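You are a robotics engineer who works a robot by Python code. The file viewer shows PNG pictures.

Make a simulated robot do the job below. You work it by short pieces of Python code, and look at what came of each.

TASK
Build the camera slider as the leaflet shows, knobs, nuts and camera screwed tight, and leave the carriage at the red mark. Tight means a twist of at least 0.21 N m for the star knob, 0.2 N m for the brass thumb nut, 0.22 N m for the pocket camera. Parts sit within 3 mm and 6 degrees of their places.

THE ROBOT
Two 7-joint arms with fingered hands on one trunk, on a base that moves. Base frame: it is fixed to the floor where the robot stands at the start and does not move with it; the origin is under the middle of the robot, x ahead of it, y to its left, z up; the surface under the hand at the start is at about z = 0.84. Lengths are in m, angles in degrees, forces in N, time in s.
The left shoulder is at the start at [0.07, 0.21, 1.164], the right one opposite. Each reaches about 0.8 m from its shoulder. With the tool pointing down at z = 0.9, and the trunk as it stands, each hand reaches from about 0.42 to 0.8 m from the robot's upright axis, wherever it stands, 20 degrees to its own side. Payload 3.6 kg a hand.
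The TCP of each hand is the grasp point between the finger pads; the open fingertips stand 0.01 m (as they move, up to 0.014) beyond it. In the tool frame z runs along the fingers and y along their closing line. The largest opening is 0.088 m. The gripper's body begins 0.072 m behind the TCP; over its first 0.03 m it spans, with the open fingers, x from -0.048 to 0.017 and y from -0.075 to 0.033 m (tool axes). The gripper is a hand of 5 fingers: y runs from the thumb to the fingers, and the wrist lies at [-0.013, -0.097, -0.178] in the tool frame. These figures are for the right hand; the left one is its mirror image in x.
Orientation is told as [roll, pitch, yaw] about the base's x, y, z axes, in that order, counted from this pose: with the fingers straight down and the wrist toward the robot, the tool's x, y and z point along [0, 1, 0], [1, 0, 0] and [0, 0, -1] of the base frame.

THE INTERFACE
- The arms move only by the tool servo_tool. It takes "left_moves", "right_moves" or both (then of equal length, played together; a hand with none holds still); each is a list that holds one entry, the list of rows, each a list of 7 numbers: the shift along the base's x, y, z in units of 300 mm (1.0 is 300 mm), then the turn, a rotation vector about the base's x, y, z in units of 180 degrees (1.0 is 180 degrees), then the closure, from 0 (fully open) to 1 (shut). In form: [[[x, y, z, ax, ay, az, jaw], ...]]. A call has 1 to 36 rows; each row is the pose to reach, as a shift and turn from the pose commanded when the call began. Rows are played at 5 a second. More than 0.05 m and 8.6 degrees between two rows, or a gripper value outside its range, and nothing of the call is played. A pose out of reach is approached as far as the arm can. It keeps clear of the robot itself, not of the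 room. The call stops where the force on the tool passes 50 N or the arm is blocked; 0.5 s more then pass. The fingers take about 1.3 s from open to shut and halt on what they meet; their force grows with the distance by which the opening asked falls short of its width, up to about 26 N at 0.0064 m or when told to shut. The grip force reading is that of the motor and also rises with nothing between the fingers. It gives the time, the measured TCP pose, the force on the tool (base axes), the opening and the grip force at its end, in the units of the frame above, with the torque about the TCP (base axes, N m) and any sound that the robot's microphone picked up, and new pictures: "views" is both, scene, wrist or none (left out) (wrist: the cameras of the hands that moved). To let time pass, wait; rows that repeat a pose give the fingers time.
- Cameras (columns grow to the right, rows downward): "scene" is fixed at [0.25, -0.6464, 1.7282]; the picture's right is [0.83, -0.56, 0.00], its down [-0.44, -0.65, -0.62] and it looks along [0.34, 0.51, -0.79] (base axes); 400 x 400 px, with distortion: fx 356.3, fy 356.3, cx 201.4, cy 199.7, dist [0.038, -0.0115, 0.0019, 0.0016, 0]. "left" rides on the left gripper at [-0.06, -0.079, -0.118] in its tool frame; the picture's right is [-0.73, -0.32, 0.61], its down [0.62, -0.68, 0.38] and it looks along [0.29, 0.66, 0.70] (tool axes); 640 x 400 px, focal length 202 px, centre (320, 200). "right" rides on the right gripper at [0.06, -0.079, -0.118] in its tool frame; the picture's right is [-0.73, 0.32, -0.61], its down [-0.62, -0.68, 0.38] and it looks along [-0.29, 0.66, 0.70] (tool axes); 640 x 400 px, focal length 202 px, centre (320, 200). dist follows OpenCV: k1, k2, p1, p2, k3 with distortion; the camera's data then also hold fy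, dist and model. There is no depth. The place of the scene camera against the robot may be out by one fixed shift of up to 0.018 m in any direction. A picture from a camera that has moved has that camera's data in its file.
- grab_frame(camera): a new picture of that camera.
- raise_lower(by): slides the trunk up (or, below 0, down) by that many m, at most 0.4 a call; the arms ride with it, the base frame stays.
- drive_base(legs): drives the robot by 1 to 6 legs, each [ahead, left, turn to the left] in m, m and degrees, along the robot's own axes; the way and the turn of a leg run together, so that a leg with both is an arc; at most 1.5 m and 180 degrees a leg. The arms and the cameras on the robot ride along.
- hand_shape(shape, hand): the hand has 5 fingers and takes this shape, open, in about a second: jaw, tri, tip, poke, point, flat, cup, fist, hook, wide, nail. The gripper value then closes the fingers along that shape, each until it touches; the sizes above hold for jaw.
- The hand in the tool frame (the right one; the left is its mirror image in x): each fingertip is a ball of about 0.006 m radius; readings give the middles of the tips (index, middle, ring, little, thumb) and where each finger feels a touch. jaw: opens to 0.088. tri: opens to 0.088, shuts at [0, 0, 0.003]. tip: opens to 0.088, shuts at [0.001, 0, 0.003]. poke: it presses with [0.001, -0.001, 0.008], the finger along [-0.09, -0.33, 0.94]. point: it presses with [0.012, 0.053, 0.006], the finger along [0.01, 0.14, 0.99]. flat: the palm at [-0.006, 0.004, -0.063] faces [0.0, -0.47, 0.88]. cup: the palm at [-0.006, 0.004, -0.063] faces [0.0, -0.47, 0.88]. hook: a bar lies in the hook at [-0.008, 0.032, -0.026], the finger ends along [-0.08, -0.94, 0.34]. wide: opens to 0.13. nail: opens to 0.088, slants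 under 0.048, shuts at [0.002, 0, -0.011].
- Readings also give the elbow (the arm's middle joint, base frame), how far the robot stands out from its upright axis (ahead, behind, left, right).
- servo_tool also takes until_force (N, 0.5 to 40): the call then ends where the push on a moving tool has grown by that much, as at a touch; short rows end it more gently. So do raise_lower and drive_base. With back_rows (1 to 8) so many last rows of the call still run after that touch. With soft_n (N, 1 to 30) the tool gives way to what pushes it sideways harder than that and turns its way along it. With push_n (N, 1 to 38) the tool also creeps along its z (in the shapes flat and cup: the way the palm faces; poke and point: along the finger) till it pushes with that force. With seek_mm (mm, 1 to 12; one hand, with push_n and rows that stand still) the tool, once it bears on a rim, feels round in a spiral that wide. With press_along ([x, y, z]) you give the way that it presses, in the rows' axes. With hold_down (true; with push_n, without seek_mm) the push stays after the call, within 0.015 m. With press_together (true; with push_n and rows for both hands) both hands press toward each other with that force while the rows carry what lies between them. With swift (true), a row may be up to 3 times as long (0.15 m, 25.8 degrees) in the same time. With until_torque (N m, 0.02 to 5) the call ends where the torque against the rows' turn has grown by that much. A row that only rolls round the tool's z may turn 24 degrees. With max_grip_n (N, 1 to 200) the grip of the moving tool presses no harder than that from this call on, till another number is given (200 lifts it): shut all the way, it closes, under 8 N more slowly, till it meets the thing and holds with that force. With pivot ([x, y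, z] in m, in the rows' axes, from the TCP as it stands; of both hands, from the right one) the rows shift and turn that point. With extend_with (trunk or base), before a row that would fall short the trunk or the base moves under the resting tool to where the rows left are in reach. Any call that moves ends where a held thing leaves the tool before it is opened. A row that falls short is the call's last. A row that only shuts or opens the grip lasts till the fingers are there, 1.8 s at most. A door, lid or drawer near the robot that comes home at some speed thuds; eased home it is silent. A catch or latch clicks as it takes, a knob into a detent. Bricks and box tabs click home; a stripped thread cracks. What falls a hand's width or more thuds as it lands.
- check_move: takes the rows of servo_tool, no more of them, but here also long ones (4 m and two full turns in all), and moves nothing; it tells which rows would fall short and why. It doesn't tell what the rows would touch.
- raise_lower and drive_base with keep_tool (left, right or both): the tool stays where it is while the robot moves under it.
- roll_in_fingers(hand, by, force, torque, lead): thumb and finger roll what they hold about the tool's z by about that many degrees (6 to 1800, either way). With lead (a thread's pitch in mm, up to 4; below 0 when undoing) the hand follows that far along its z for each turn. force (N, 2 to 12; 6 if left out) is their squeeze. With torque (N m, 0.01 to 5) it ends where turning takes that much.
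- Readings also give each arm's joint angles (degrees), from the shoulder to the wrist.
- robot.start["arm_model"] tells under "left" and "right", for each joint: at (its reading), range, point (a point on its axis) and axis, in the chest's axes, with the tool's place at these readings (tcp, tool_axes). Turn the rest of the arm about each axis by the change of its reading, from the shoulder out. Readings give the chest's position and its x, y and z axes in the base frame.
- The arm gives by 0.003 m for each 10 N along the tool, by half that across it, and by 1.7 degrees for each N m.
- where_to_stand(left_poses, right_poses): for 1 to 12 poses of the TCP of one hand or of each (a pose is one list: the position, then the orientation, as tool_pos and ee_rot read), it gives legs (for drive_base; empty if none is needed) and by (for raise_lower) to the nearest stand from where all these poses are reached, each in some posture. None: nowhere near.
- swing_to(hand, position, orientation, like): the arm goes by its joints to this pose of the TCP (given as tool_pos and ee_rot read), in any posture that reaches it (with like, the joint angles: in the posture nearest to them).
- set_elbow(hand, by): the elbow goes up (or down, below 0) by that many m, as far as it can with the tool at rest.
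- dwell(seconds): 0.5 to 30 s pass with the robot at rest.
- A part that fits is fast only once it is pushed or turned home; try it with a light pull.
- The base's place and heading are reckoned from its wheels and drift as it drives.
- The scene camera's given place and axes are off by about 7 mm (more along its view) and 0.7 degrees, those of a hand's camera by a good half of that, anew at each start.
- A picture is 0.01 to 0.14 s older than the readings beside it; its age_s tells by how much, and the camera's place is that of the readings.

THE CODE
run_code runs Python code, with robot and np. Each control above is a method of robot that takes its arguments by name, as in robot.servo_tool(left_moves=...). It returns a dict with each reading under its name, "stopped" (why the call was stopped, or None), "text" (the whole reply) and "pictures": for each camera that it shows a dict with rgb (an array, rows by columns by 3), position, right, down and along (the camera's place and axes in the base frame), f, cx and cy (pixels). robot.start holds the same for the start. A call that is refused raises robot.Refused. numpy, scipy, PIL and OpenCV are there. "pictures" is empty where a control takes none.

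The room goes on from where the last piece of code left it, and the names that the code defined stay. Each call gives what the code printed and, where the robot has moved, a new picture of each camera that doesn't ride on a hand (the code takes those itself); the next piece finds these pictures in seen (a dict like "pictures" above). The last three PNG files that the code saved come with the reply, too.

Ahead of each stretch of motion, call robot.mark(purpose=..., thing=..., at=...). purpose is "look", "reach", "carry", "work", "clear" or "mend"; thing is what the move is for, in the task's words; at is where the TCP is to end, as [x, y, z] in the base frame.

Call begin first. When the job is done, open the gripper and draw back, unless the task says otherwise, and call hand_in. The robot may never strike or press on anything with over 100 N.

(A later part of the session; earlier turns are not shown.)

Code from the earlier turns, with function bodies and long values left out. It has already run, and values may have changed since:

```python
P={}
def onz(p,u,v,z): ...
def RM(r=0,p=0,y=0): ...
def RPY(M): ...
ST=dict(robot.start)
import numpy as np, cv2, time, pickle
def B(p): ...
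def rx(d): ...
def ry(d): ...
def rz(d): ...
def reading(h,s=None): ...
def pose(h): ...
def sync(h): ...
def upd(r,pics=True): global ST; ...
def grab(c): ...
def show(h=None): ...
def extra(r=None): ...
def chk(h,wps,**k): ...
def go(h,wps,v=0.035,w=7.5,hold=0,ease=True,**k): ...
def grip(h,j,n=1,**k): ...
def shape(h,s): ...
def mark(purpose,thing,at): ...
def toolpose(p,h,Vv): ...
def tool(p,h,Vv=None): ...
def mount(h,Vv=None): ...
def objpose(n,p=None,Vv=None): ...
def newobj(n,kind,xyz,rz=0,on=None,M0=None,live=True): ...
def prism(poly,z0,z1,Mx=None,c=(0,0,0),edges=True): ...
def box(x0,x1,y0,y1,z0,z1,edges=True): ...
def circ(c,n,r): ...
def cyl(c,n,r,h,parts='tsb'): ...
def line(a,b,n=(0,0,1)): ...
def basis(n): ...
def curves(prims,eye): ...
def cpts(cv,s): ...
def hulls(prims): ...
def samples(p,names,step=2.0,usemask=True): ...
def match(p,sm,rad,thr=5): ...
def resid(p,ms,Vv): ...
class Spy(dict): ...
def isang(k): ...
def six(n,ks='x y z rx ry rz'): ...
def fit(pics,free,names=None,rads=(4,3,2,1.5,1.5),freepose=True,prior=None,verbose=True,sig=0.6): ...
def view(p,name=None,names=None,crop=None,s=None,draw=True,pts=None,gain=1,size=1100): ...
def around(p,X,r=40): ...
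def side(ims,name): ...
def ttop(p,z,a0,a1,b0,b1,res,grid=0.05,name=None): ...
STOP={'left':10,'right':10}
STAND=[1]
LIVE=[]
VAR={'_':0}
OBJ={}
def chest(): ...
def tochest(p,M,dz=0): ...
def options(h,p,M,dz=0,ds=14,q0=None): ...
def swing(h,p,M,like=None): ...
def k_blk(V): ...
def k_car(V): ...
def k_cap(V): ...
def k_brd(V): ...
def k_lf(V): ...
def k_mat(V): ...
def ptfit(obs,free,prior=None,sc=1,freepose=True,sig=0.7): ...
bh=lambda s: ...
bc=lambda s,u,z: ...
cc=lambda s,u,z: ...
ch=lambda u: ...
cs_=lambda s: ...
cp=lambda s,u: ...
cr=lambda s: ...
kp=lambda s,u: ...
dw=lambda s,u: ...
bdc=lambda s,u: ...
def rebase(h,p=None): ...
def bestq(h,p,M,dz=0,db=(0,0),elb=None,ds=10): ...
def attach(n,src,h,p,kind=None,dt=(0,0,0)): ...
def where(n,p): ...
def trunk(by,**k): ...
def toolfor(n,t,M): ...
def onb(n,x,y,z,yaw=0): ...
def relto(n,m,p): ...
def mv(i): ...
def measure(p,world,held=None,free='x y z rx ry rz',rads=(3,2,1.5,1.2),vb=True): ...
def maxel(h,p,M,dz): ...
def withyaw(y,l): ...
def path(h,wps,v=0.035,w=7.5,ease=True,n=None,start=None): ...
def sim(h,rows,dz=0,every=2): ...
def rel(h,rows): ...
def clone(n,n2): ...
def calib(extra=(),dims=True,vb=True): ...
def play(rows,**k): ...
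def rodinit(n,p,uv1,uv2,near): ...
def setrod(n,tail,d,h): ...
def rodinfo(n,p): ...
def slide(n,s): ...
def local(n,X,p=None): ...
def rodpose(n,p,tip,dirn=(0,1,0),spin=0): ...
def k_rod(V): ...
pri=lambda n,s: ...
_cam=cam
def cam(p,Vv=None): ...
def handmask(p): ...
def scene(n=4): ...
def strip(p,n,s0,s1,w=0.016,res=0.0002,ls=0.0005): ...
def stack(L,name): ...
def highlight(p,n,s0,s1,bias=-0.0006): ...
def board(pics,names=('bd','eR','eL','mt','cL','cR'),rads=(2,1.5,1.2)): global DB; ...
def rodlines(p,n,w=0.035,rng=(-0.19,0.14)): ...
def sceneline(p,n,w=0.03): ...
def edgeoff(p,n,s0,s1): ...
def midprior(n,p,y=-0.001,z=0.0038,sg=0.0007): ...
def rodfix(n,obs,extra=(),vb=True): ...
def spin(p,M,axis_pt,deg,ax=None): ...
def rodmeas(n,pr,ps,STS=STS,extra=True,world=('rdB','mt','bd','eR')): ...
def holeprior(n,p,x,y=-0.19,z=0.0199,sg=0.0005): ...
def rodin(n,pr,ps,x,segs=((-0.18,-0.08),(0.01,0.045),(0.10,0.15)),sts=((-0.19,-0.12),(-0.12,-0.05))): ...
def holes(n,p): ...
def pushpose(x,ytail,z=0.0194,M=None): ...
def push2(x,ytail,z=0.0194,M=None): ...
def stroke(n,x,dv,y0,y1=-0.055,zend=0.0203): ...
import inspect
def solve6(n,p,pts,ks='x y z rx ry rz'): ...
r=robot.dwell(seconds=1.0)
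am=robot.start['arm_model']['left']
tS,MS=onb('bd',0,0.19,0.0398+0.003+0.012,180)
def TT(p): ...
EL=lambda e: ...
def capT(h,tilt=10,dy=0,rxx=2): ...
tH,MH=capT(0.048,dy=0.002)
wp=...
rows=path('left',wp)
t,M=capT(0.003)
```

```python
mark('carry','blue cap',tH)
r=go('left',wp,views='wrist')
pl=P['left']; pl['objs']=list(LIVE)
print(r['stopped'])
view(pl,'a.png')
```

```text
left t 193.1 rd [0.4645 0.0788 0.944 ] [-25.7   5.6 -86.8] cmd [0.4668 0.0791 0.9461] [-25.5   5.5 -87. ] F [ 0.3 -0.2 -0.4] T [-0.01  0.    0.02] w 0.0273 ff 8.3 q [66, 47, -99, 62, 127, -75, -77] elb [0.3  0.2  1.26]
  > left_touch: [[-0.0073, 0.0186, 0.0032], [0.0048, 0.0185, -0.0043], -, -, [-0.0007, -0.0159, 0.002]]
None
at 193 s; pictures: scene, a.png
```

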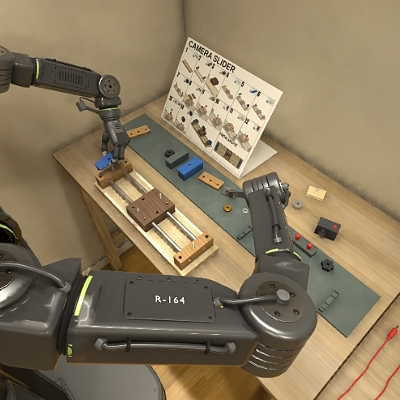

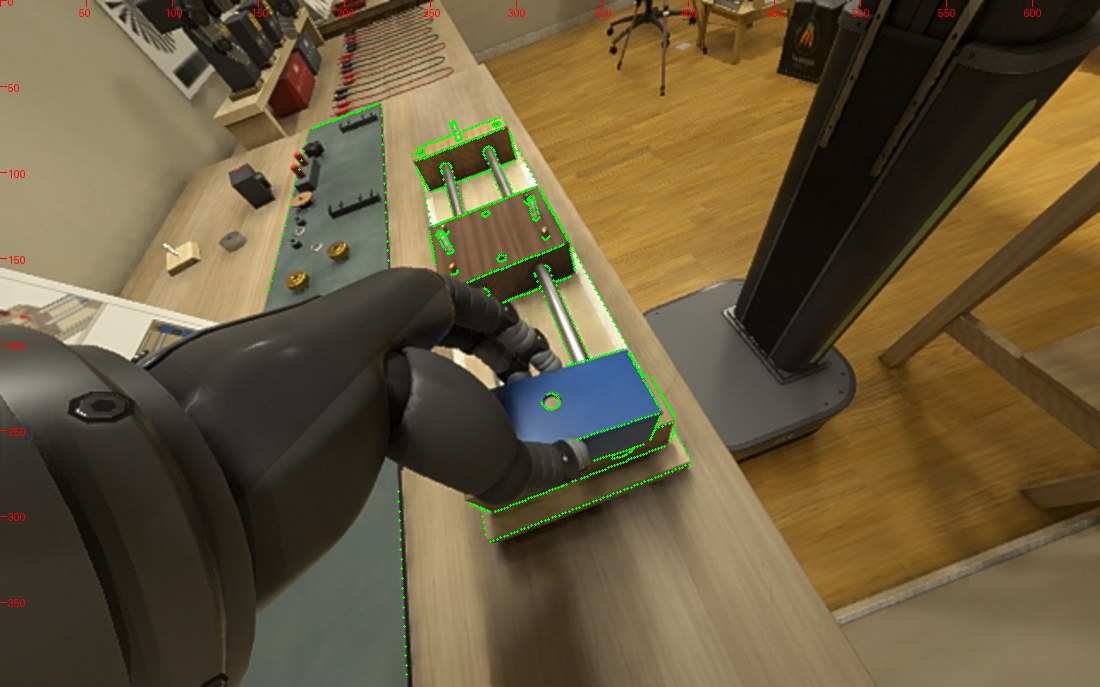

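```python
measure(pl,['bd','eL','eR','cc','mt'],'hK')
print(relto('hK','bd',pl))
t,M=objpose('hK',pl); print(np.round(local('bd',t)*1000,1), np.round(M,3))
view(pl,'a.png',crop=(250,180,420,320),gain=1.3)
```

```text
113/bd:138,0.28 113/cc:222,0.21 113/eL:85,0.23 113/eR:144,0.14 113/mt:75,0.36
  l46 x -0.07(0.17) y 0.40(0.13) z -0.58(0.23) rx 0.02(0.04) ry -0.08(0.05) rz -0.03(0.04)
113/hK:102,0.11
  hK x -3.51(0.40) y 3.17(0.43) z -1.33(0.70) rx 5.19(0.34) ry 23.50(1.02) rz -2.51(0.54)
hK in bd [ -2.85 192.5   85.37] [  -1.24   10.82 -179.48]
(array([-0.00284677,  0.1925046 ,  0.08536886]), array([  -1.23991636,   10.82015702, -179.48266281]))
[ -2.8 192.5  85.4] [[-0.982  0.016 -0.187]
 [-0.012 -1.    -0.024]
 [-0.188 -0.021  0.982]]
at 193 s; pictures: a.png
```

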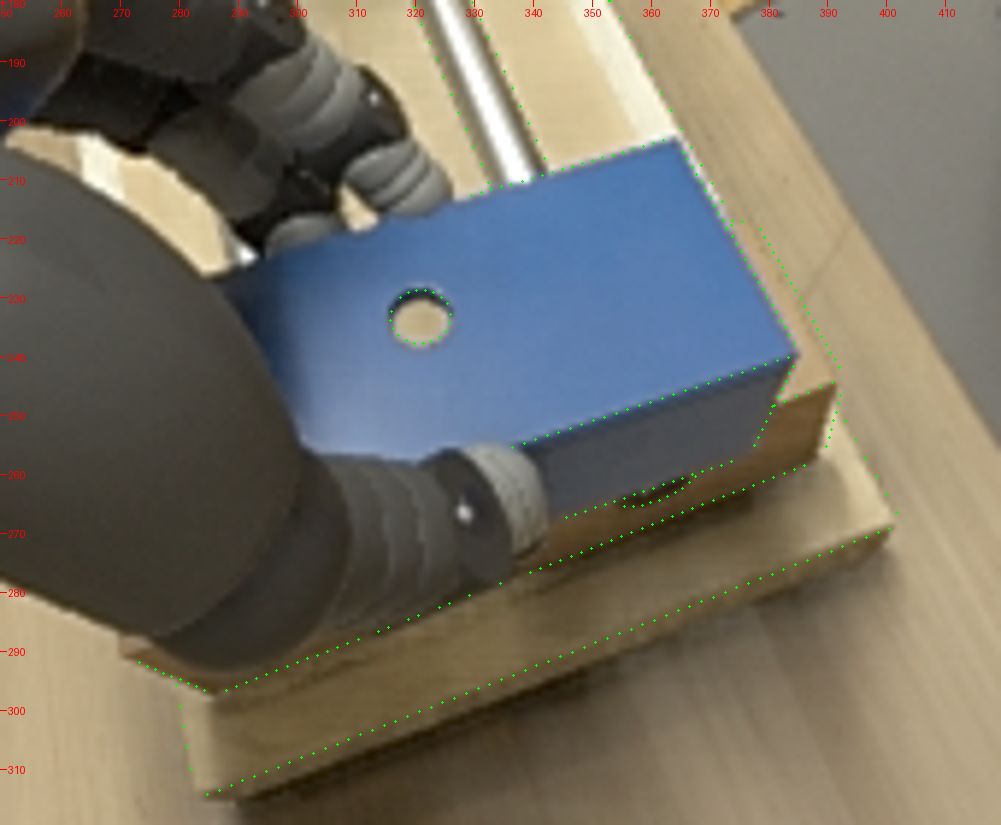

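```python
rebase('left',pl)
def capT(h,tilt=10,dy=0,rxx=0,dx=-0.0003):
    t,M=onb('bd',dx,0.19+dy,0.0398+h,180)
    return toolfor('hK',t,rx(rxx)@ry(-tilt)@M)
t1,M1=capT(0.036,dy=0.002,rxx=1.5); t2,M2=capT(0.0255,dy=0.0003,rxx=1)
mark('carry','blue cap',t2)
r=go('left',[(t1,M1,1),(t2,M2,1)],v=0.008,until_force=3,views='wrist')
pl=P['left']; pl['objs']=list(LIVE)
print(r['stopped'])
measure(pl,['bd','eL','eR','cc','mt'],'hK')
relto('hK','bd',pl)
view(pl,'a.png',crop=(250,180,420,320),gain=1.3)
```

```text
rebase left [-2.2  0.4 -1.7] [0.08 0.19 0.24]
left t 195.3 rd [0.4678 0.0781 0.9265] [-26.5   5.2 -88. ] cmd [0.4672 0.0773 0.9243] [-26.5   5.4 -87.6] F [-0.6  0.4 -0.6] T [-0.02  0.01  0.  ] w 0.0284 ff 8.2 q [64, 44, -98, 55, 128, -76, -81] elb [0.3  0.19 1.24]
  > left_touch: [[-0.0063, 0.0169, 0.0035], [0.0052, 0.0184, -0.0038], -, -, [-0.0005, -0.015, 0.0015]]
None
114/bd:129,0.39 114/cc:240,0.16 114/eL:65,0.71 114/eR:146,0.14 114/mt:74,0.24
  l47 x -0.69(0.16) y 0.60(0.15) z 0.01(0.20) rx 0.05(0.03) ry -0.02(0.05) rz -0.00(0.03)
114/hK:101,0.08
  hK x -3.44(0.36) y 3.39(0.41) z -1.35(0.67) rx 4.01(0.34) ry 22.08(0.96) rz -2.56(0.52)
hK in bd [ -0.24 191.67  67.13] [ -1.93   8.61 179.31]
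at 195 s; pictures: scene, a.png
```

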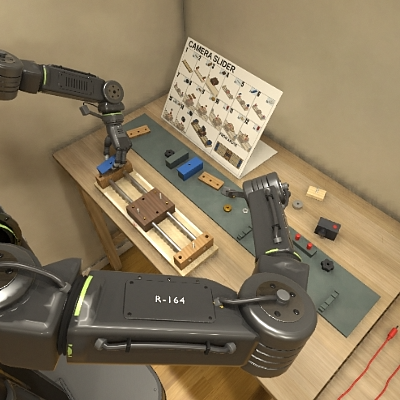

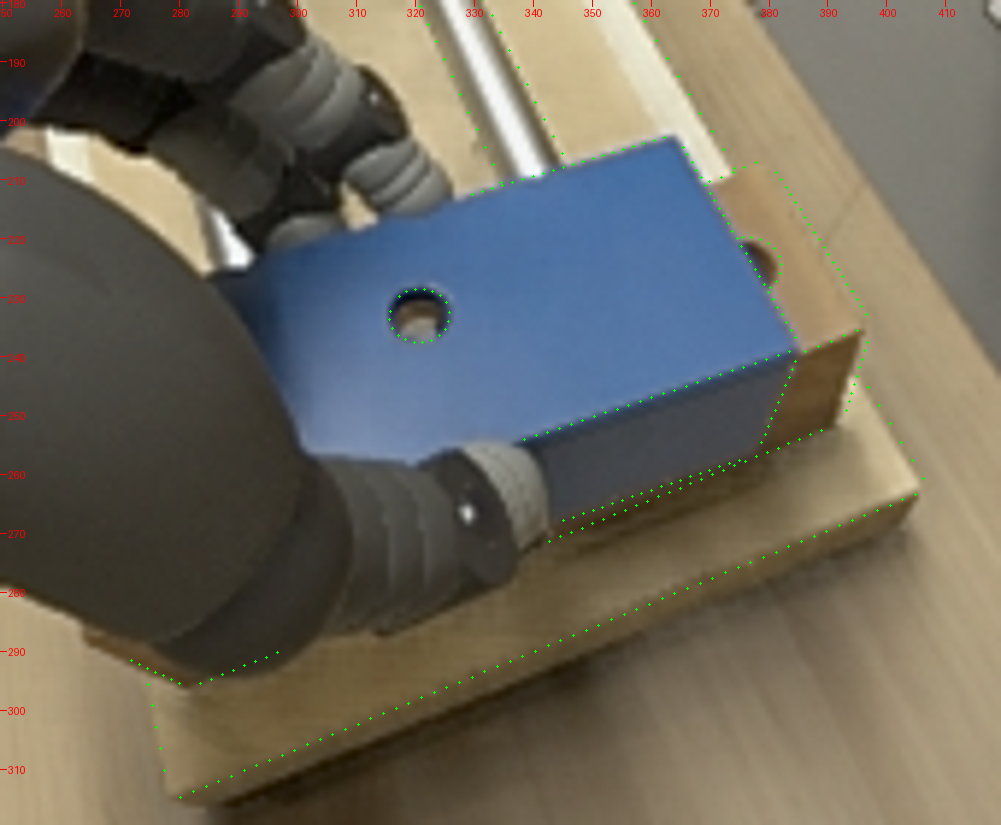

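```python
fit([pl],six('eL','x y rz'),names=['eL'],rads=(2,1.5,1.2),freepose=False)
measure(pl,['bd','eR','cc','mt','eL'],'hK')
relto('hK','bd',pl)
def ring(n,c,rad,p=None,k=24):
    t,M=objpose(n,p); a=np.linspace(0,2*np.pi,k,endpoint=False)
    return t+(np.array(c)+rad*np.stack([np.cos(a),np.sin(a),0*a],1))@M.T
pts=np.vstack([ring('bd',(0,0.19,0.057),0.003),ring('bd',(0,0.19,0.057),0.002)])
view(pl,'a.png',crop=(305,218,335,248),gain=1.5,pts=pts)
view(pl,'b.png',crop=(305,218,335,248),gain=1.5,draw=False)
```

```text
114/eL:59,0.26
  eL x 1.11(0.19) y 190.00(0.14) rz -0.20(0.17)
114/bd:129,0.37 114/cc:240,0.16 114/eL:58,0.26 114/eR:146,0.13 114/mt:75,0.22
  l47 x -0.66(0.13) y 0.70(0.12) z 0.07(0.18) rx 0.05(0.03) ry -0.02(0.05) rz -0.01(0.03)
114/hK:101,0.08
  hK x -3.44(0.36) y 3.39(0.41) z -1.34(0.67) rx 4.00(0.34) ry 22.07(0.96) rz -2.56(0.52)
hK in bd [ -0.21 191.76  67.17] [ -1.94   8.58 179.3 ]
at 195 s; pictures: a.png, b.png
```

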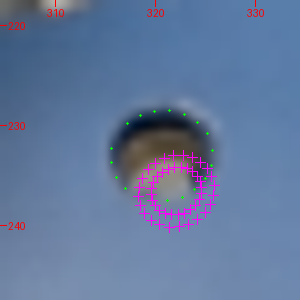

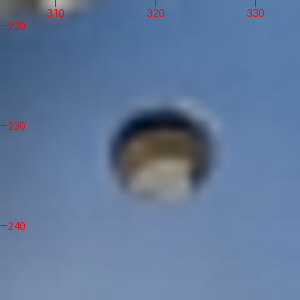

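```python
rebase('left',pl)
p0,M0=pose('left')
t,M=objpose('hK',pl)
d=onb('bd',0.0005,0.19,0.0398+0.0235)[0]-t
print(d)
r=go('left',[(p0+d,M0,1)],v=0.003,until_force=2.5,views='wrist')
pl=P['left']; pl['objs']=list(LIVE)
measure(pl,['bd','eL','eR','cc','mt'],'hK')
relto('hK','bd',pl)
view(pl,'b.png',crop=(305,218,335,248),gain=1.5,draw=False)
```

```text
rebase left [0.  1.7 1.9] [-0.18 -0.08 -0.37]
[ 0.00071577 -0.00175967 -0.00387442]
left t 196.0 rd [0.4677 0.0752 0.9241] [-26.5   5.3 -88. ] cmd [0.4679 0.0772 0.9223] [-26.5   5.2 -88. ] F [-0.2  0.1 -0.4] T [ 0.02 -0.01 -0.02] w 0.0284 ff 8.3 q [64, 43, -98, 54, 128, -76, -81] elb [0.31 0.19 1.24]
  > left_touch: [[-0.0071, 0.0178, 0.0026], [0.0044, 0.019, -0.0042], -, -, [-0.0006, -0.0165, 0.0022]]
115/bd:131,0.44 115/cc:231,0.16 115/eL:96,0.26 115/eR:146,0.14 115/mt:75,0.23
  l48 x -0.19(0.12) y 0.53(0.10) z -0.35(0.17) rx -0.05(0.03) ry -0.03(0.05) rz -0.01(0.03)
115/hK:101,0.09
  hK x -3.38(0.37) y 3.61(0.43) z -0.99(0.70) rx 3.75(0.35) ry 22.17(0.98) rz -2.36(0.55)
hK in bd [  1.07 188.97  63.94] [ -2.17   8.68 179.43]
at 196 s; pictures: scene, b.png
```

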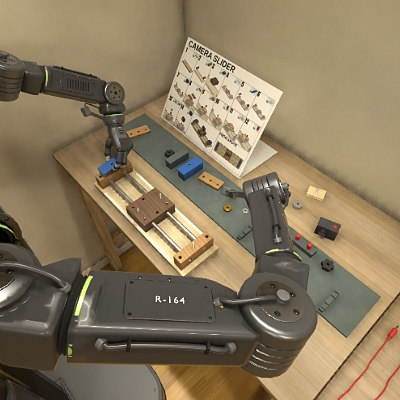

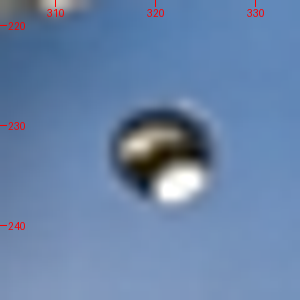

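```python
c=cam(pl)
zt=onb('bd',0,0.19,0.057)[0][2]
S=onz(c,322.3,235.8,zt); t,M=objpose('hK',pl)
print(np.round(local('bd',S)*1000,2), np.round(local('bd',t)*1000,2))
lo=t-0.003*M[:,2]; print(np.round((S-lo)*1000,2))
print(pose('left')[0], tool(pl,'left')[0])
```

```text
[  0.96 188.19  57.  ] [  1.07 188.97  63.94]
[-0.56 -0.89 -3.97]
[0.46791612 0.077154   0.92230629] [0.46858446 0.07630291 0.92330602]
at 196 s; pictures: none, as the robot has not moved
```

```python
p0,M0=pose('left')
r=go('left',[(p0+[-0.0002,0.0007,-0.002],M0,1),(p0+[-0.0002,0.0007,-0.010],M0,1)],v=0.002,until_force=3,views='wrist',ease=False)
pl=P['left']; pl['objs']=list(LIVE)
print(r['stopped'])
measure(pl,['bd','eL','eR','cc','mt'],'hK')
relto('hK','bd',pl)
view(pl,'a.png',crop=(250,180,420,320),gain=1.3)
```

```text
left t 197.8 rd [0.4687 0.0763 0.9145] [-26.5   5.3 -87.8] cmd [0.4677 0.0779 0.9123] [-26.5   5.2 -88. ] F [ 0.4 -0.8  2.1] T [-0.05  0.02  0.  ] w 0.0287 ff 8.1 q [62, 42, -98, 52, 128, -76, -82] elb [0.31 0.18 1.24]
  > left_touch: [[-0.007, 0.0179, 0.0035], [0.0087, 0.0163, 0.0046], -, -, [-0.0019, -0.0162, 0.0021]]
None
116/bd:134,0.39 116/cc:240,0.15 116/eL:72,0.28 116/eR:150,0.13 116/mt:75,0.21
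  l49 x -1.16(0.11) y 0.72(0.10) z 0.11(0.16) rx -0.04(0.03) ry -0.05(0.05) rz -0.12(0.03)
116/hK:101,0.08
  hK x -3.09(0.38) y 3.88(0.41) z -0.36(0.68) rx 4.38(0.31) ry 21.43(1.02) rz -2.84(0.52)
hK in bd [ -0.21 189.45  54.86] [ -1.52   7.99 179.15]
at 198 s; pictures: scene, a.png
```

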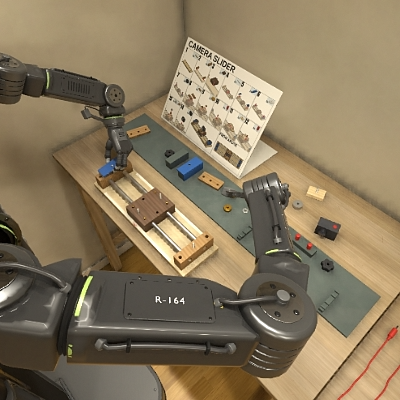

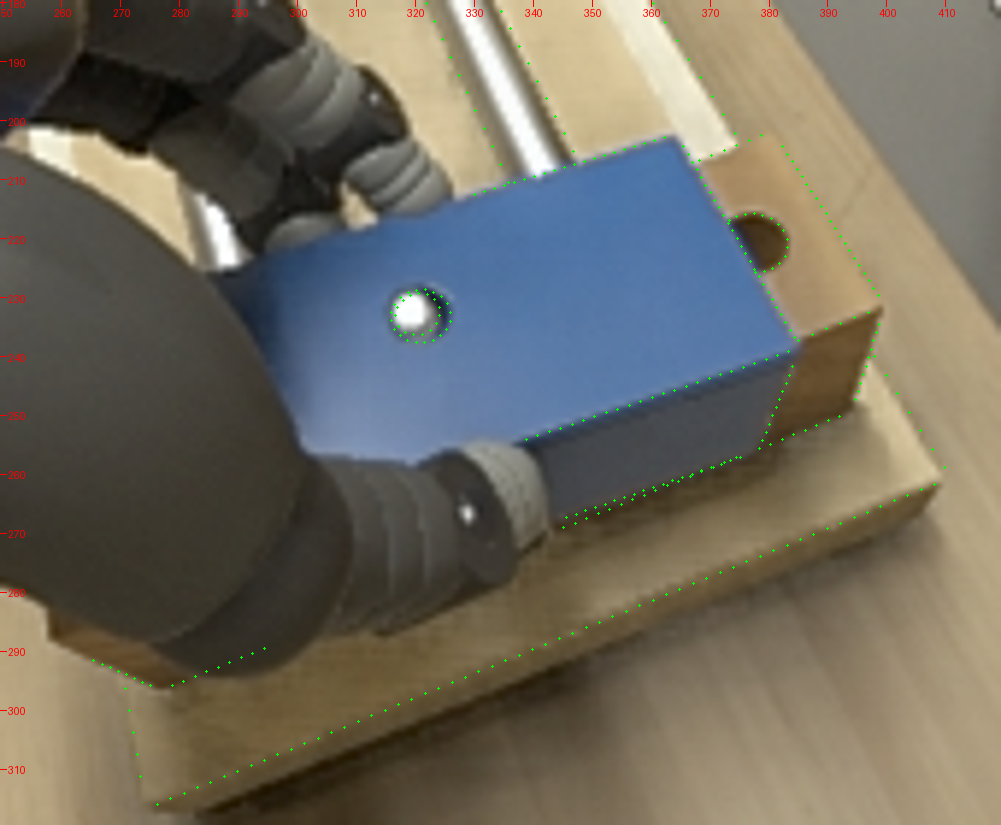

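```python
mark('clear','blue cap',pose('left')[0])
p0,M0=pose('left')
r=play({'left':[(p0,M0,0.66),(p0,M0,0.60),(p0,M0,0.54),(p0,M0,0.46)]},views='wrist')
pl=P['left']; 
clone('cR','kL') if False else None
print(OBJ['cL'],OBJ['eL'])
view(pl,'a.png',crop=(250,170,420,320),gain=1.3,draw=False)
```

```text
left t 200.0 rd [0.4673 0.0759 0.9136] [-26.5   5.3 -87.8] cmd [0.4677 0.0779 0.9123] [-26.5   5.2 -88. ] F [-0.3  1.6  0.7] T [0.   0.03 0.02] w 0.0459 ff 0.1 q [62, 42, -98, 52, 128, -76, -82] elb [0.3  0.18 1.24]
  > left_mean force: [-0.06, 0.08, 1.22] | right_mean force: [0.18, 0.13, -0.14]
{'kind': 'cap', 'on': None} {'kind': 'blk', 'on': 'bd'}
at 200 s; pictures: scene, a.png
```

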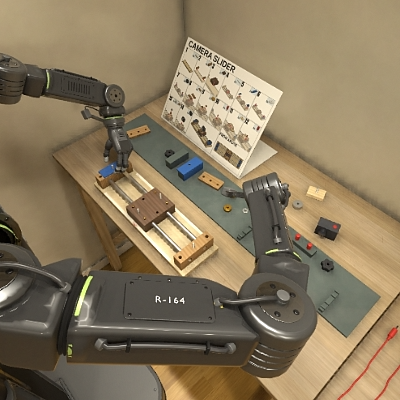

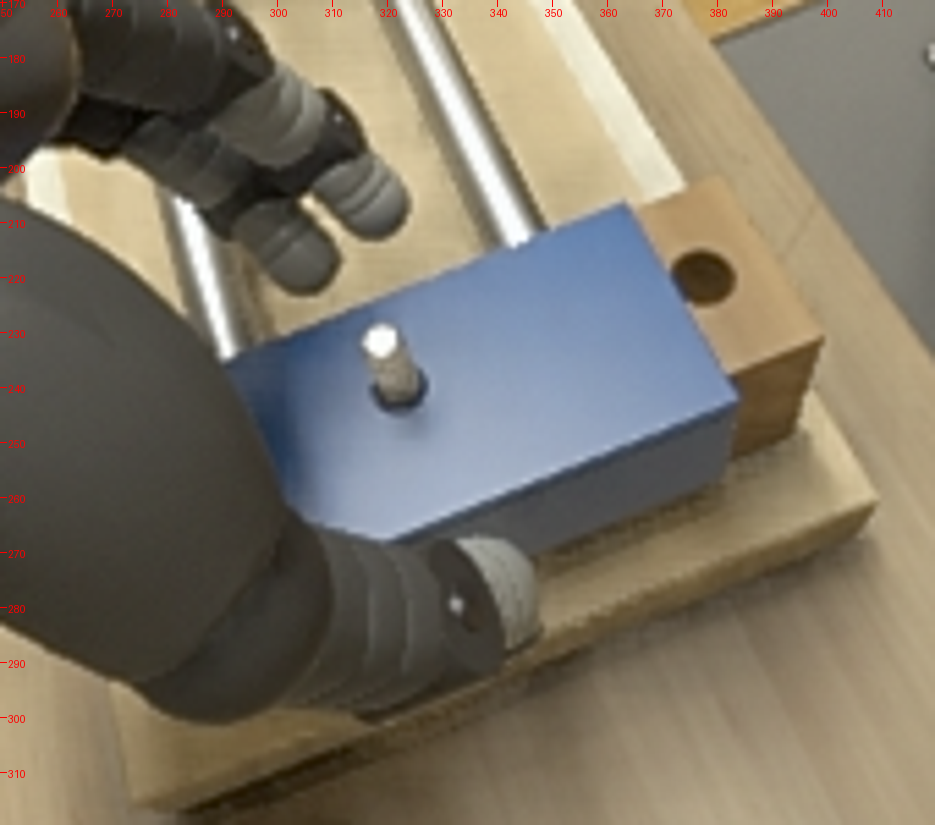

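```python
LIVE.remove('hK')
newobj('kL','cap',(0,0.19,0.0428),180,on='bd')
pl['objs']=list(LIVE)
measure(pl,['bd','eL','eR','cc','mt'])
fit([pl],six('kL'),names=['kL'],rads=(3,2,1.5,1.2),freepose=False)
view(pl,'a.png',crop=(250,170,420,320),gain=1.3)
```

```text
117/bd:137,0.44 117/cc:243,0.16 117/eL:61,0.20 117/eR:148,0.14 117/mt:74,0.21
  l50 x -0.25(0.10) y 0.61(0.10) z 0.49(0.16) rx -0.00(0.03) ry -0.02(0.05) rz -0.06(0.03)
117/kL:113,0.07
  kL x 0.79(0.19) y 190.32(0.31) z 42.95(0.72) rx 0.46(0.34) ry -0.29(1.16) rz 179.89(0.52)
at 200 s; pictures: a.png
```

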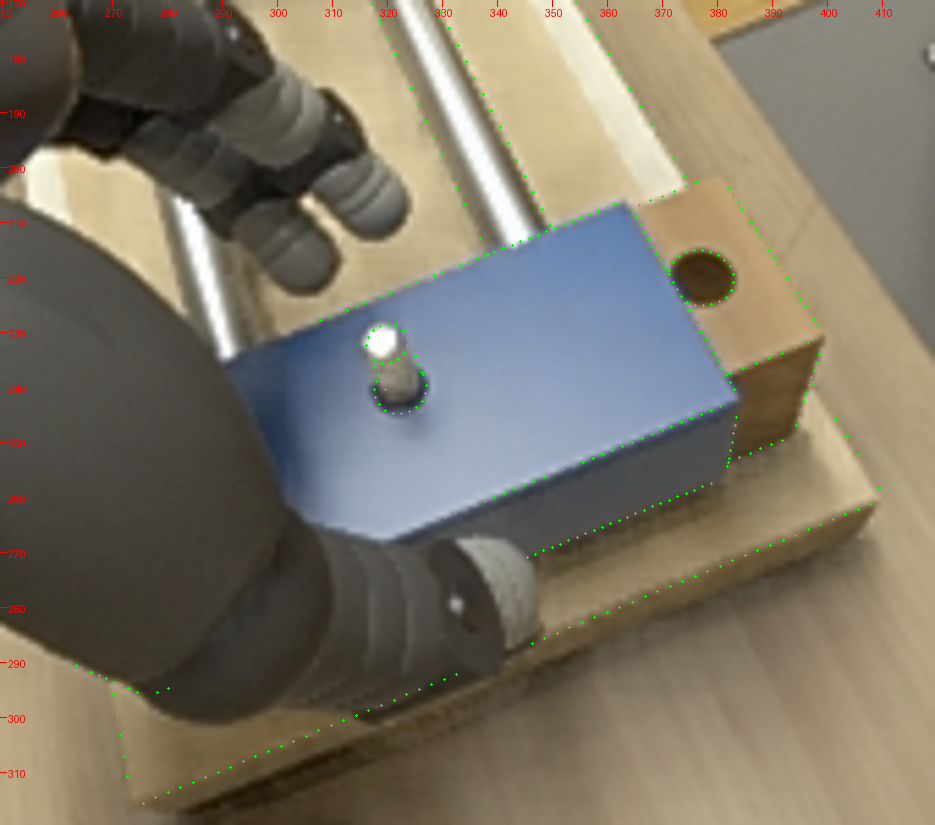

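```python
import types
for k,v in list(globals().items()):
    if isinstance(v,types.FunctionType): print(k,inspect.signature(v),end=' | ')
print()
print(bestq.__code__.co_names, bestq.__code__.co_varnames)
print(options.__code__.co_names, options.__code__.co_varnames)
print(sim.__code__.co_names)
for k in ('point','axis','tcp','tool_axes','at'): print(k,am[k])
```

```text
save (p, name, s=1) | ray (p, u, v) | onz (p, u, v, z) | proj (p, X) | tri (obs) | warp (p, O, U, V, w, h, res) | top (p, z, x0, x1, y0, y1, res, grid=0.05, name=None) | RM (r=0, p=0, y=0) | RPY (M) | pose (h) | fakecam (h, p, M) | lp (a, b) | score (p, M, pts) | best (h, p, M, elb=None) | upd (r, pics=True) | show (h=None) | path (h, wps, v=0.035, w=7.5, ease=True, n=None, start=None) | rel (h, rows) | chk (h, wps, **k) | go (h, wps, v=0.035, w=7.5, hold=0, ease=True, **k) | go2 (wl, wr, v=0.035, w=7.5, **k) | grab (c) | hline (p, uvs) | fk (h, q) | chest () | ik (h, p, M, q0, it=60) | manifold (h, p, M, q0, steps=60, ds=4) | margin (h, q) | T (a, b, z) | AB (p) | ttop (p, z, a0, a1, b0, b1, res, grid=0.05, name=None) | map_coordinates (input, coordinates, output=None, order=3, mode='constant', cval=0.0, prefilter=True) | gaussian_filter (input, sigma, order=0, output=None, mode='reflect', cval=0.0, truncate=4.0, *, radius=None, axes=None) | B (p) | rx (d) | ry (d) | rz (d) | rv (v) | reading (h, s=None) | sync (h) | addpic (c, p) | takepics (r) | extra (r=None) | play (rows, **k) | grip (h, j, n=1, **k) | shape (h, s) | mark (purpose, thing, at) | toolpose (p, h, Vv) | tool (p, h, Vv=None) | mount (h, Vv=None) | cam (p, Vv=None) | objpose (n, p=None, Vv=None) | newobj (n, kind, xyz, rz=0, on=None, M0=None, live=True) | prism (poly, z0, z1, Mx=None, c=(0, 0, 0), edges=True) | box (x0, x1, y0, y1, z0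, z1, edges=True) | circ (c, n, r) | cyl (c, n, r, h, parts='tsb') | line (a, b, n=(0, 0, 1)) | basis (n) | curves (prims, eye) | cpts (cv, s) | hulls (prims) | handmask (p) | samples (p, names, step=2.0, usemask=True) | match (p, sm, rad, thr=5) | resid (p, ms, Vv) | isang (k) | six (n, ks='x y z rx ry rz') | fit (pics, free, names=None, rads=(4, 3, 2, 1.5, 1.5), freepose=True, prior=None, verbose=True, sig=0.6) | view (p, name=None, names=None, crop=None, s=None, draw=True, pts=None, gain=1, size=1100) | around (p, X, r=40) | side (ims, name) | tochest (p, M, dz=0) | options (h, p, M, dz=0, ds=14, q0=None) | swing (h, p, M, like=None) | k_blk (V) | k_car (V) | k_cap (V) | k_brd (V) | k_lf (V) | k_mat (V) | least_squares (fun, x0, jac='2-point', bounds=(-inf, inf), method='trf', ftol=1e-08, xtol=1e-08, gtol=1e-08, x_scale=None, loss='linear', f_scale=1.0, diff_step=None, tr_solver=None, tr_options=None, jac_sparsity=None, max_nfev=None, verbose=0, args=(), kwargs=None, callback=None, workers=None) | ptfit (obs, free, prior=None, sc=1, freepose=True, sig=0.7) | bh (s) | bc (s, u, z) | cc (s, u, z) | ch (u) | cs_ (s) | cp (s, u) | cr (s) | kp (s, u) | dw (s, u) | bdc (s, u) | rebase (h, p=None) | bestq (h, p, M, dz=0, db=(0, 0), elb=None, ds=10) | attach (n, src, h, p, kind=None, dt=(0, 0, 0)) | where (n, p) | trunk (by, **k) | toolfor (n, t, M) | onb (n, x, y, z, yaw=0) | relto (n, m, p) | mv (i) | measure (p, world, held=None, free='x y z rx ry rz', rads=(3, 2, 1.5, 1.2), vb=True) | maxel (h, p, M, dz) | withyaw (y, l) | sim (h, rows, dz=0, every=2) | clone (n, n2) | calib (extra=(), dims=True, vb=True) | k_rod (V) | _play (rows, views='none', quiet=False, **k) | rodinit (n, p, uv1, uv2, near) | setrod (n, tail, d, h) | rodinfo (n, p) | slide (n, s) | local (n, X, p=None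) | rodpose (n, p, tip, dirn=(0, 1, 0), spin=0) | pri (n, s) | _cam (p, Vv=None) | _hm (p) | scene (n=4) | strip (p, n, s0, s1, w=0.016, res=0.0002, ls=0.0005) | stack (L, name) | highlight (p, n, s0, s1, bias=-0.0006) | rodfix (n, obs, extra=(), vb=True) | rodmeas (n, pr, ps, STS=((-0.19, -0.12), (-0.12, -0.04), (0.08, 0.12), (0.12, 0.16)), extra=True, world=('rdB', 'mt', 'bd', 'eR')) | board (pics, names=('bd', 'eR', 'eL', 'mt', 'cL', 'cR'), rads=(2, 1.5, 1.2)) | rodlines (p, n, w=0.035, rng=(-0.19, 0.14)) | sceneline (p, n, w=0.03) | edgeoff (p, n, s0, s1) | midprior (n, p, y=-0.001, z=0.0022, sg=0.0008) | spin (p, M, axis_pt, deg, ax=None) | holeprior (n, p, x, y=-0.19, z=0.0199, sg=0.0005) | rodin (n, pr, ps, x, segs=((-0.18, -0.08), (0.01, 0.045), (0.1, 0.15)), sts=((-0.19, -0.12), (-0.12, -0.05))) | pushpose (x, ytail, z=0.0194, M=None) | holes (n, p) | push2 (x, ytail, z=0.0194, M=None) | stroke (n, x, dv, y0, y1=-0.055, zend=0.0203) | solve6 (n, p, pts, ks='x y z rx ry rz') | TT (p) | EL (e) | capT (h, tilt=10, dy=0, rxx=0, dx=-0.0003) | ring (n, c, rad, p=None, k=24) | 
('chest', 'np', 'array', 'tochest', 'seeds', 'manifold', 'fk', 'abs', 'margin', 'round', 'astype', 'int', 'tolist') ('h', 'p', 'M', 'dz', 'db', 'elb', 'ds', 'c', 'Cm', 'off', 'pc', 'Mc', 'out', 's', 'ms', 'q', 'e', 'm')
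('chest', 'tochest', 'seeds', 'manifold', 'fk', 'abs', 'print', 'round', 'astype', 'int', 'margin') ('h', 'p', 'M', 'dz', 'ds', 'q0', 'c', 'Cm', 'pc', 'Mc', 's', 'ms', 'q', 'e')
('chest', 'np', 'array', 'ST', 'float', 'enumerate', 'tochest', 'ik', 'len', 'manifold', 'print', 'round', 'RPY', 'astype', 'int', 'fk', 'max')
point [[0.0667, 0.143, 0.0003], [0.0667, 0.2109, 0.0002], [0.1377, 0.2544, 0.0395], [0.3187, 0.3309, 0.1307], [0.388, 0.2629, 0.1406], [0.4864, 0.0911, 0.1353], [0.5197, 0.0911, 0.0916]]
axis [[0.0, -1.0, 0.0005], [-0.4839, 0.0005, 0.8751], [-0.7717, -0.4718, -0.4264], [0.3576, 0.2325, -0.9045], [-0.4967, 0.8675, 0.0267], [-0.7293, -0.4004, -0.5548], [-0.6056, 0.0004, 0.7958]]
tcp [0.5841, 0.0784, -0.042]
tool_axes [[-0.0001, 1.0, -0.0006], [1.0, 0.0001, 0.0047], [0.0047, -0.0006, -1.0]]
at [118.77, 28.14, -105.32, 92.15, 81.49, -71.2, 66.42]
at 200 s; pictures: none, as the robot has not moved
```

```python
from scipy.spatial.transform import Rotation as Rot
def _R(ax,th): return Rot.from_rotvec(np.array(ax)*th).as_matrix()
def pk1(w,u,v):
    up=u-w*(w@u); vp=v-w*(w@v); return np.arctan2(w@np.cross(up,vp),up@vp)
def dec3(w1,w2,w3,Rm):
    # Rm=R(w1,a)R(w2,b)R(w3,c)
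    u=w3; v=Rm@w3; c12=w1@w2
    al=(c12*(w2@u)-w1@v)/(c12**2-1); be=(c12*(w1@v)-w2@u)/(c12**2-1)
    cr_=np.cross(w1,w2); g2=(1-al**2-be**2-2*al*be*c12)/(cr_@cr_)
    if g2<0: return []
    out=[]
    for g in (np.sqrt(g2),-np.sqrt(g2)):
        z=al*w1+be*w2+g*cr_
        b=pk1(w2,u,z); a=pk1(w1,z,v)
        R3=(_R(w1,a)@_R(w2,b)).T@Rm
        x=np.cross(w3,[0.3,0.5,0.8]); c=pk1(w3,x,R3@x)
        out.append((a,b,c))
    return out
AM={}
for h in ('left','right'):
    m=robot.start['arm_model'][h]
    W=[np.array(a)/np.linalg.norm(a) for a in m['axis']]; Pp=[np.array(p) for p in m['point']]
    AM[h]=dict(W=W,S=Pp[1],E=Pp[3],Wr=Pp[5],tcp=np.array(m['tcp']),Mt=np.array(m['tool_axes']).T,at=np.array(m['at']),rg=np.array(m['range']))
def chestT():
    c,Cm=chest(); return rz(-8.3)@c, rz(-8.3)@Cm
def sols(h,p,M,ch=None,nsw=60):
    A=AM[h]; c,Cm=chestT()
    if ch is not None: c=np.array(ch)
    pc=Cm.T@(np.array(p)-c); Mc=Cm.T@M
    Rt=Mc@A['Mt'].T; w=pc+Rt@(A['Wr']-A['tcp']); d=np.linalg.norm(w-A['S'])
    W=A['W']; u=A['Wr']-A['E']; v=A['S']-A['E']
    up=u-W[3]*(W[3]@u); vp=v-W[3]*(W[3]@v); dp2=d*d-(W[3]@(u-v))**2
    cs=(up@up+vp@vp-dp2)/(2*np.linalg.norm(up)*np.linalg.norm(vp))
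    if abs(cs)>1: return []
    th0=np.arctan2(W[3]@np.cross(up,vp),up@vp); out=[]
    wrap=lambda x:(x+180)%360-180
    for th in (th0-np.arccos(cs),th0+np.arccos(cs)):
        q4=wrap(A['at'][3]+np.degrees(th))
        if not A['rg'][3][0]<=q4<=A['rg'][3][1]: continue
        R4=_R(W[3],th); w0=A['E']+R4@u-A['S']; n=(w-A['S'])/d; w0=w0/np.linalg.norm(w0)
        ax=np.cross(w0,n); R0=_R(ax/np.linalg.norm(ax),np.arctan2(np.linalg.norm(ax),w0@n))
        for s in np.linspace(0,2*np.pi,nsw,endpoint=False):
            Rs=_R(n,s)@R0; e=c+Cm@(A['S']+Rs@(A['E']-A['S']))
            for a in dec3(W[0],W[1],W[2],Rs):
                qa=wrap(A['at'][:3]+np.degrees(a))
                if (qa<A['rg'][:3,0]).any() or (qa>A['rg'][:3,1]).any(): continue
                for b in dec3(W[4],W[5],W[6],(Rs@R4).T@Rt):
                    qb=wrap(A['at'][4:]+np.degrees(b)); q=np.r_[qa,q4,qb]
                    mg=np.minimum(q-A['rg'][:,0],A['rg'][:,1]-q).min()
                    if mg>0: out.append((mg,q,e))
    return out
def bq(h,p,M,ch=None,nsw=48,emax=0.25):
    c=chestT()[0] if ch is None else np.array(ch)
    s=[x for x in sols(h,p,M,ch,nsw) if x[2][1]<emax and abs(x[2][1]-c[1])>0.17 and x[2][2]>p[2]+0.08 and (x[2][1]-c[1])*(1 if h=='left' else -1)>0]
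    if not s: return None
    mg,q,e=max(s,key=lambda x:x[0]); return int(mg),np.round(q).astype(int).tolist(),np.round(e,2).tolist()
import time
t0=time.time()
print(chestT())
for h in ('left','right'):
    p,M=pose(h); s=sols(h,p,M,nsw=360); q0=np.array(ST[h+'_joint angles']); print(q0,min(s,key=lambda x:np.abs(x[1]-q0).sum())[1:]); print(bq(h,p,M))
print(time.time()-t0)
```

```text
(array([-0.00502084, -0.21461   ,  1.3538    ]), array([[ 0.99024263,  0.1394111 ,  0.00326661],
       [-0.1394111 ,  0.99024263, -0.00024338],
       [-0.0032    , -0.0002    ,  1.        ]]))
[ 62.5  41.9 -97.7  52.  127.6 -76.3 -82.4] (array([ 60.47177756,  47.93816625, -97.3002289 ,  47.32805025, 132.1265736 , -77.33280853, -86.45252644]), array([0.31314055, 0.1639609 , 1.23849729]))
(10, [75, 43, -135, 47, -18, 71, 83], [0.34, 0.15, 1.27])
[ 72.   46.3 -93.4  89.6  53.9 -41.4  38.5] (array([ 72.30404615,  27.1378363 , -90.38065658,  68.53934406,  64.68331061, -41.15386896,  22.22218446]), array([ 0.28581299, -0.58245476,  1.26690237]))
(44, [79, 27, -102, 69, 70, -36, 26], [0.29, -0.58, 1.29])
1.2931582927703857
at 200 s; pictures: none, as the robot has not moved
```

```python
chestT=chest
print(chest())
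for h in ('left','right'):
    p,M=pose(h); s=sols(h,p,M,nsw=360); q0=np.array(ST[h+'_joint angles']); print(q0,np.round(min(s,key=lambda x:np.abs(x[1]-q0).sum())[1],1)); print(bq(h,p,M))
def table(tasks,chs):
    for nm,h,p,M in tasks:
        print(nm.ljust(16),h[0],' '.join(str((bq(h,p,M,ch,nsw=36) or ['-'])[0]).rjust(3) for ch in chs))
chs=[(a,b,z) for a,b in ((0.07,-0.32),(0.10,-0.32),(0.07,-0.27)) for z in (1.25,1.30,1.35,1.40)]
print(' '*18,' '.join(str(int(c[2]*100)) for c in chs))
tasks=[('cap pick l12','left',(0.666,-0.062,0.881),RM(12,0,-90)),('cap pick l0','left',(0.666,-0.062,0.881),RM(0,0,-90)),
('cap put l12','left',(0.466,-0.309,0.91),RM(12,0,-90)),('cap put l0','left',(0.466,-0.309,0.91),RM(0,0,-90)),
('wash1','left',(0.68,-0.29,0.855),RM(0,0,-30)),('wash1','left',(0.68,-0.29,0.855),RM(0,0,-60)),('wash1','left',(0.68,-0.29,0.855),RM(0,0,0)),
('wash2','right',(0.715,-0.35,0.855),RM(0,0,20)),('wash2','right',(0.715,-0.35,0.855),RM(0,0,-20)),
('knob1','left',(0.665,0.043,0.86),RM(0,0,0)),('knob2','right',(0.707,-0.568,0.86),RM(0,0,0))]
tasks+=[('Lstud %d'%y,'left',(0.466,0.073,0.92),RM(0,0,y)) for y in (60,30,0,-30,-60,-90)]
tasks+=[('Rstud %d'%y,'right',(0.466,-0.307,0.92),RM(0,0,y)) for y in (120,90,60,30,0,-30)]
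table(tasks,chs)
```

```text
(array([ 0.02601204, -0.21308692,  1.3538    ]), array([[ 0.99999548, -0.00499679,  0.00326753],
       [ 0.00499679,  0.99999548,  0.00023073],
       [-0.0032    , -0.0002    ,  1.        ]]))
[ 62.5  41.9 -97.7  52.  127.6 -76.3 -82.4] [ 62.2  41.1 -97.5  50.3 127.6 -77.  -83.1]
(11, [75, 37, -130, 50, -25, 70, 87], [0.34, 0.16, 1.27])
[ 72.   46.3 -93.4  89.6  53.9 -41.4  38.5] [ 72.   45.9 -93.2  88.6  55.  -41.7  37.7]
(43, [78, 45, -102, 89, 56, -38, 42], [0.32, -0.62, 1.3])
                   125 130 135 140 125 130 135 140 125 130 135 140
cap pick l12     l  30  29   -   -  32  35  33   -  32  35  29   -
cap pick l0      l  11   -   -   -  21  20   -   -  18   -   -   -
cap put l12      l  26  33  40  49  20  27  35  44  31  37  44  47
cap put l0       l  34  40  45  47  28  34  41  44  38  44  44  43
wash1            l  41  38  31   -  43  42  37  29  34  29  21   -
wash1            l  39  33   -   -  44  40  33   -  31  24   -   -
wash1            l  30  32  27   -  27  31  32  25  26  24   -   -
wash2            r  36  31   -   -  39  37  31   -  43  39  30   -
wash2            r  24   -   -   -  21  25   -   -  25  29   -   -
knob1            l  47  52  52  33  47  51  57  48  44  48  54  42
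knob2            r  42  46  46  20  40  44  49  43  45  50  42   -
Lstud 60         l  11   3  10  14  13   3   6  14   5   2   5  11
Lstud 30         l  16  22  27  30  12  18  25  28  12  14  19  21
Lstud 0          l  21  27  34  43  17  23  30  39  15  21  29  38
Lstud -30        l  31  37  44  53  26  32  39  48  24  30  37  46
Lstud -60        l  34  38  46  47  38  40  49  50  35  41  48  51
Lstud -90        l  17  21  26  28  20  23  29  30  24  29  31  34
Rstud 120        r  33  34  36  36  32  33  34  37  33  34  35  34
Rstud 90         r  34  40  44  47  28  34  41  45  31  37  44  47
Rstud 60         r  24  30  38  43  19  25  32  41  21  27  34  43
Rstud 30         r  20  20  23  27  15  17  18  22  15  22  26  30
Rstud 0          r  10   8   8  14   4   3   4  13   9   8   9  16
Rstud -30        r   -   -   -   -   -   -   -   -   6   5   4   5
at 200 s; pictures: none, as the robot has not moved
```

```python
print(STAND,{k:round(v,5) for k,v in VAR.items() if k.startswith('s') and k[1] in '0123456789c'})
print({k:(v if k not in('rgb',) and not hasattr(v,'shape') and not isinstance(v,(list,dict)) else type(v).__name__) for k,v in pl.items()})
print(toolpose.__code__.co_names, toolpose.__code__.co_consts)
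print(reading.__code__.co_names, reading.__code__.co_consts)
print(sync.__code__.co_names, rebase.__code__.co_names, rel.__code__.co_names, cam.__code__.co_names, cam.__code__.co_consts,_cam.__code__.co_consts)
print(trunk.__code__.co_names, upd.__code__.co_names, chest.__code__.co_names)
p0,M0=pose('left')
MC=RM(12,0,-90)
wp=[(p0+[0.012,0,0.025],M0,0.44),((0.54,0.06,0.965),RM(-8,2,-88),0.43),((0.608,0.043,0.965),MC,0.43)]
print(chk('left',wp))
```

```text
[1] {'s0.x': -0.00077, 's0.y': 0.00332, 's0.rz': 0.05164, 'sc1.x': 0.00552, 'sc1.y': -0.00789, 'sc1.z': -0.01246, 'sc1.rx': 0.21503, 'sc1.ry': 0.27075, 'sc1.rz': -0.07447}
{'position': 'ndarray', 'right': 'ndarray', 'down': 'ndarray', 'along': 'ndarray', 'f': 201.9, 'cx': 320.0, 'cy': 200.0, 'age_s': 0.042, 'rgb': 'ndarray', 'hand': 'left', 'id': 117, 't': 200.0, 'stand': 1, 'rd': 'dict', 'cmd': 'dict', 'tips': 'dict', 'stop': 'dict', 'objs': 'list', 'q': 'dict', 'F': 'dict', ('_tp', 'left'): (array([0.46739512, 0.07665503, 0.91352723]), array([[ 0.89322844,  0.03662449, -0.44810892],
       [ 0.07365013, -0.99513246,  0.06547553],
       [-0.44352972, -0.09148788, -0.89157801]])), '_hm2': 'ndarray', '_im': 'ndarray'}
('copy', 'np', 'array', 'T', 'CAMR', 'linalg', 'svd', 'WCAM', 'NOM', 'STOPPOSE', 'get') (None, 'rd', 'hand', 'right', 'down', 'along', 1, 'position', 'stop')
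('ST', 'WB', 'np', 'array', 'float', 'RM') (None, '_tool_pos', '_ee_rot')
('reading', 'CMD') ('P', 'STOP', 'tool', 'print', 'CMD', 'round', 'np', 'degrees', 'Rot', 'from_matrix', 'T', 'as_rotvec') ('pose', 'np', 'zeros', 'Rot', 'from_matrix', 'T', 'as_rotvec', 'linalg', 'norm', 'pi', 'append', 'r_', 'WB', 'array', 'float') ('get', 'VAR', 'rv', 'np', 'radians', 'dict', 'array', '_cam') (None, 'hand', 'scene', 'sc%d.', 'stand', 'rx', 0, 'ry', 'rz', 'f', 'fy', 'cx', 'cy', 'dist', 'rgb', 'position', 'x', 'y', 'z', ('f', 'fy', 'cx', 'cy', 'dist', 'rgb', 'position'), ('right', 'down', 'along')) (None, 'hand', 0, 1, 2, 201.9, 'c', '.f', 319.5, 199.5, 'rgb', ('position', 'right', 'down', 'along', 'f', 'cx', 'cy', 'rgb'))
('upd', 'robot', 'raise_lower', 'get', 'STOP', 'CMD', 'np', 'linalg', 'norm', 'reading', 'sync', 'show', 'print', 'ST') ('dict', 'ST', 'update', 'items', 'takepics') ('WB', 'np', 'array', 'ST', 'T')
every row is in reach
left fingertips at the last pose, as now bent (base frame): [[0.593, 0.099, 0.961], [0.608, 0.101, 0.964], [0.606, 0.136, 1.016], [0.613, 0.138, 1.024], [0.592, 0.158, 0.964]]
at 200 s; pictures: scene
```

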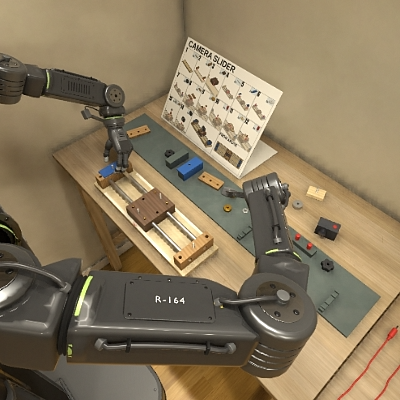

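```python
mark('reach','blue cap',(0.666,-0.062,0.881))
r=go('left',wp)
def drive(da,db,**k):
    r=robot.drive_base(legs=[[da,db,0]],**k)
    old=STAND[0]; STAND[0]+=1
    for q in 'x y z rx ry rz'.split(): VAR['sc%d.%s'%(STAND[0],q)]=VAR.get('sc%d.%s'%(old,q),0.)
    for q in 'x y rz'.split(): VAR['s%d.%s'%(STAND[0],q)]=VAR.get('s%d.%s'%(old,q),0.)
    upd(r)
    for h in ('left','right'):
        STOP[h]+=1; sync(h); show(h)
    print(r['stopped'],r['robot x, y, heading'],np.round(chest()[0],4)); return r
print(STOP)
r=drive(0.05,-0.105)
pl=grab('left'); pl['objs']=list(LIVE); view(pl,'a.png')
```

```text
left t 202.2 rd [0.6097 0.0397 0.9674] [ 11.9  -0.1 -89.7] cmd [0.608 0.043 0.965] [ 12.   0. -90.] F [-0.1  0.4  0.8] T [ 0.01  0.02 -0.02] w 0.0491 ff 0.1 q [66, 42, -89, 58, 124, -53, -99] elb [0.31 0.18 1.26]
{'left': 51, 'right': 67}
left t 204.2 rd [ 0.659  -0.0573  0.9662] [ 11.9  -0.1 -89.4] cmd [ 0.659  -0.0573  0.9662] [ 11.9  -0.1 -89.4] F [-0.4 -0.5 -0.1] T [0.03 0.04 0.02] w 0.0491 ff 0.2 q [66, 42, -89, 58, 124, -53, -99] elb [0.37 0.08 1.26]
right t 204.2 rd [ 0.6704 -0.497   1.0145] [-0.  -0.2 20.6] cmd [ 0.6704 -0.497   1.0145] [-0.  -0.2 20.6] F [ 0.  -0.4 -0.3] T [ 0.   -0.05  0.  ] w 0.0436 ff 0.0 q [72, 46, -94, 90, 54, -41, 38] elb [ 0.36 -0.72  1.28]
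None [0.1146, -0.2994, 8.7] [ 0.0749 -0.312   1.3572]
at 204 s; pictures: scene, a.png
```

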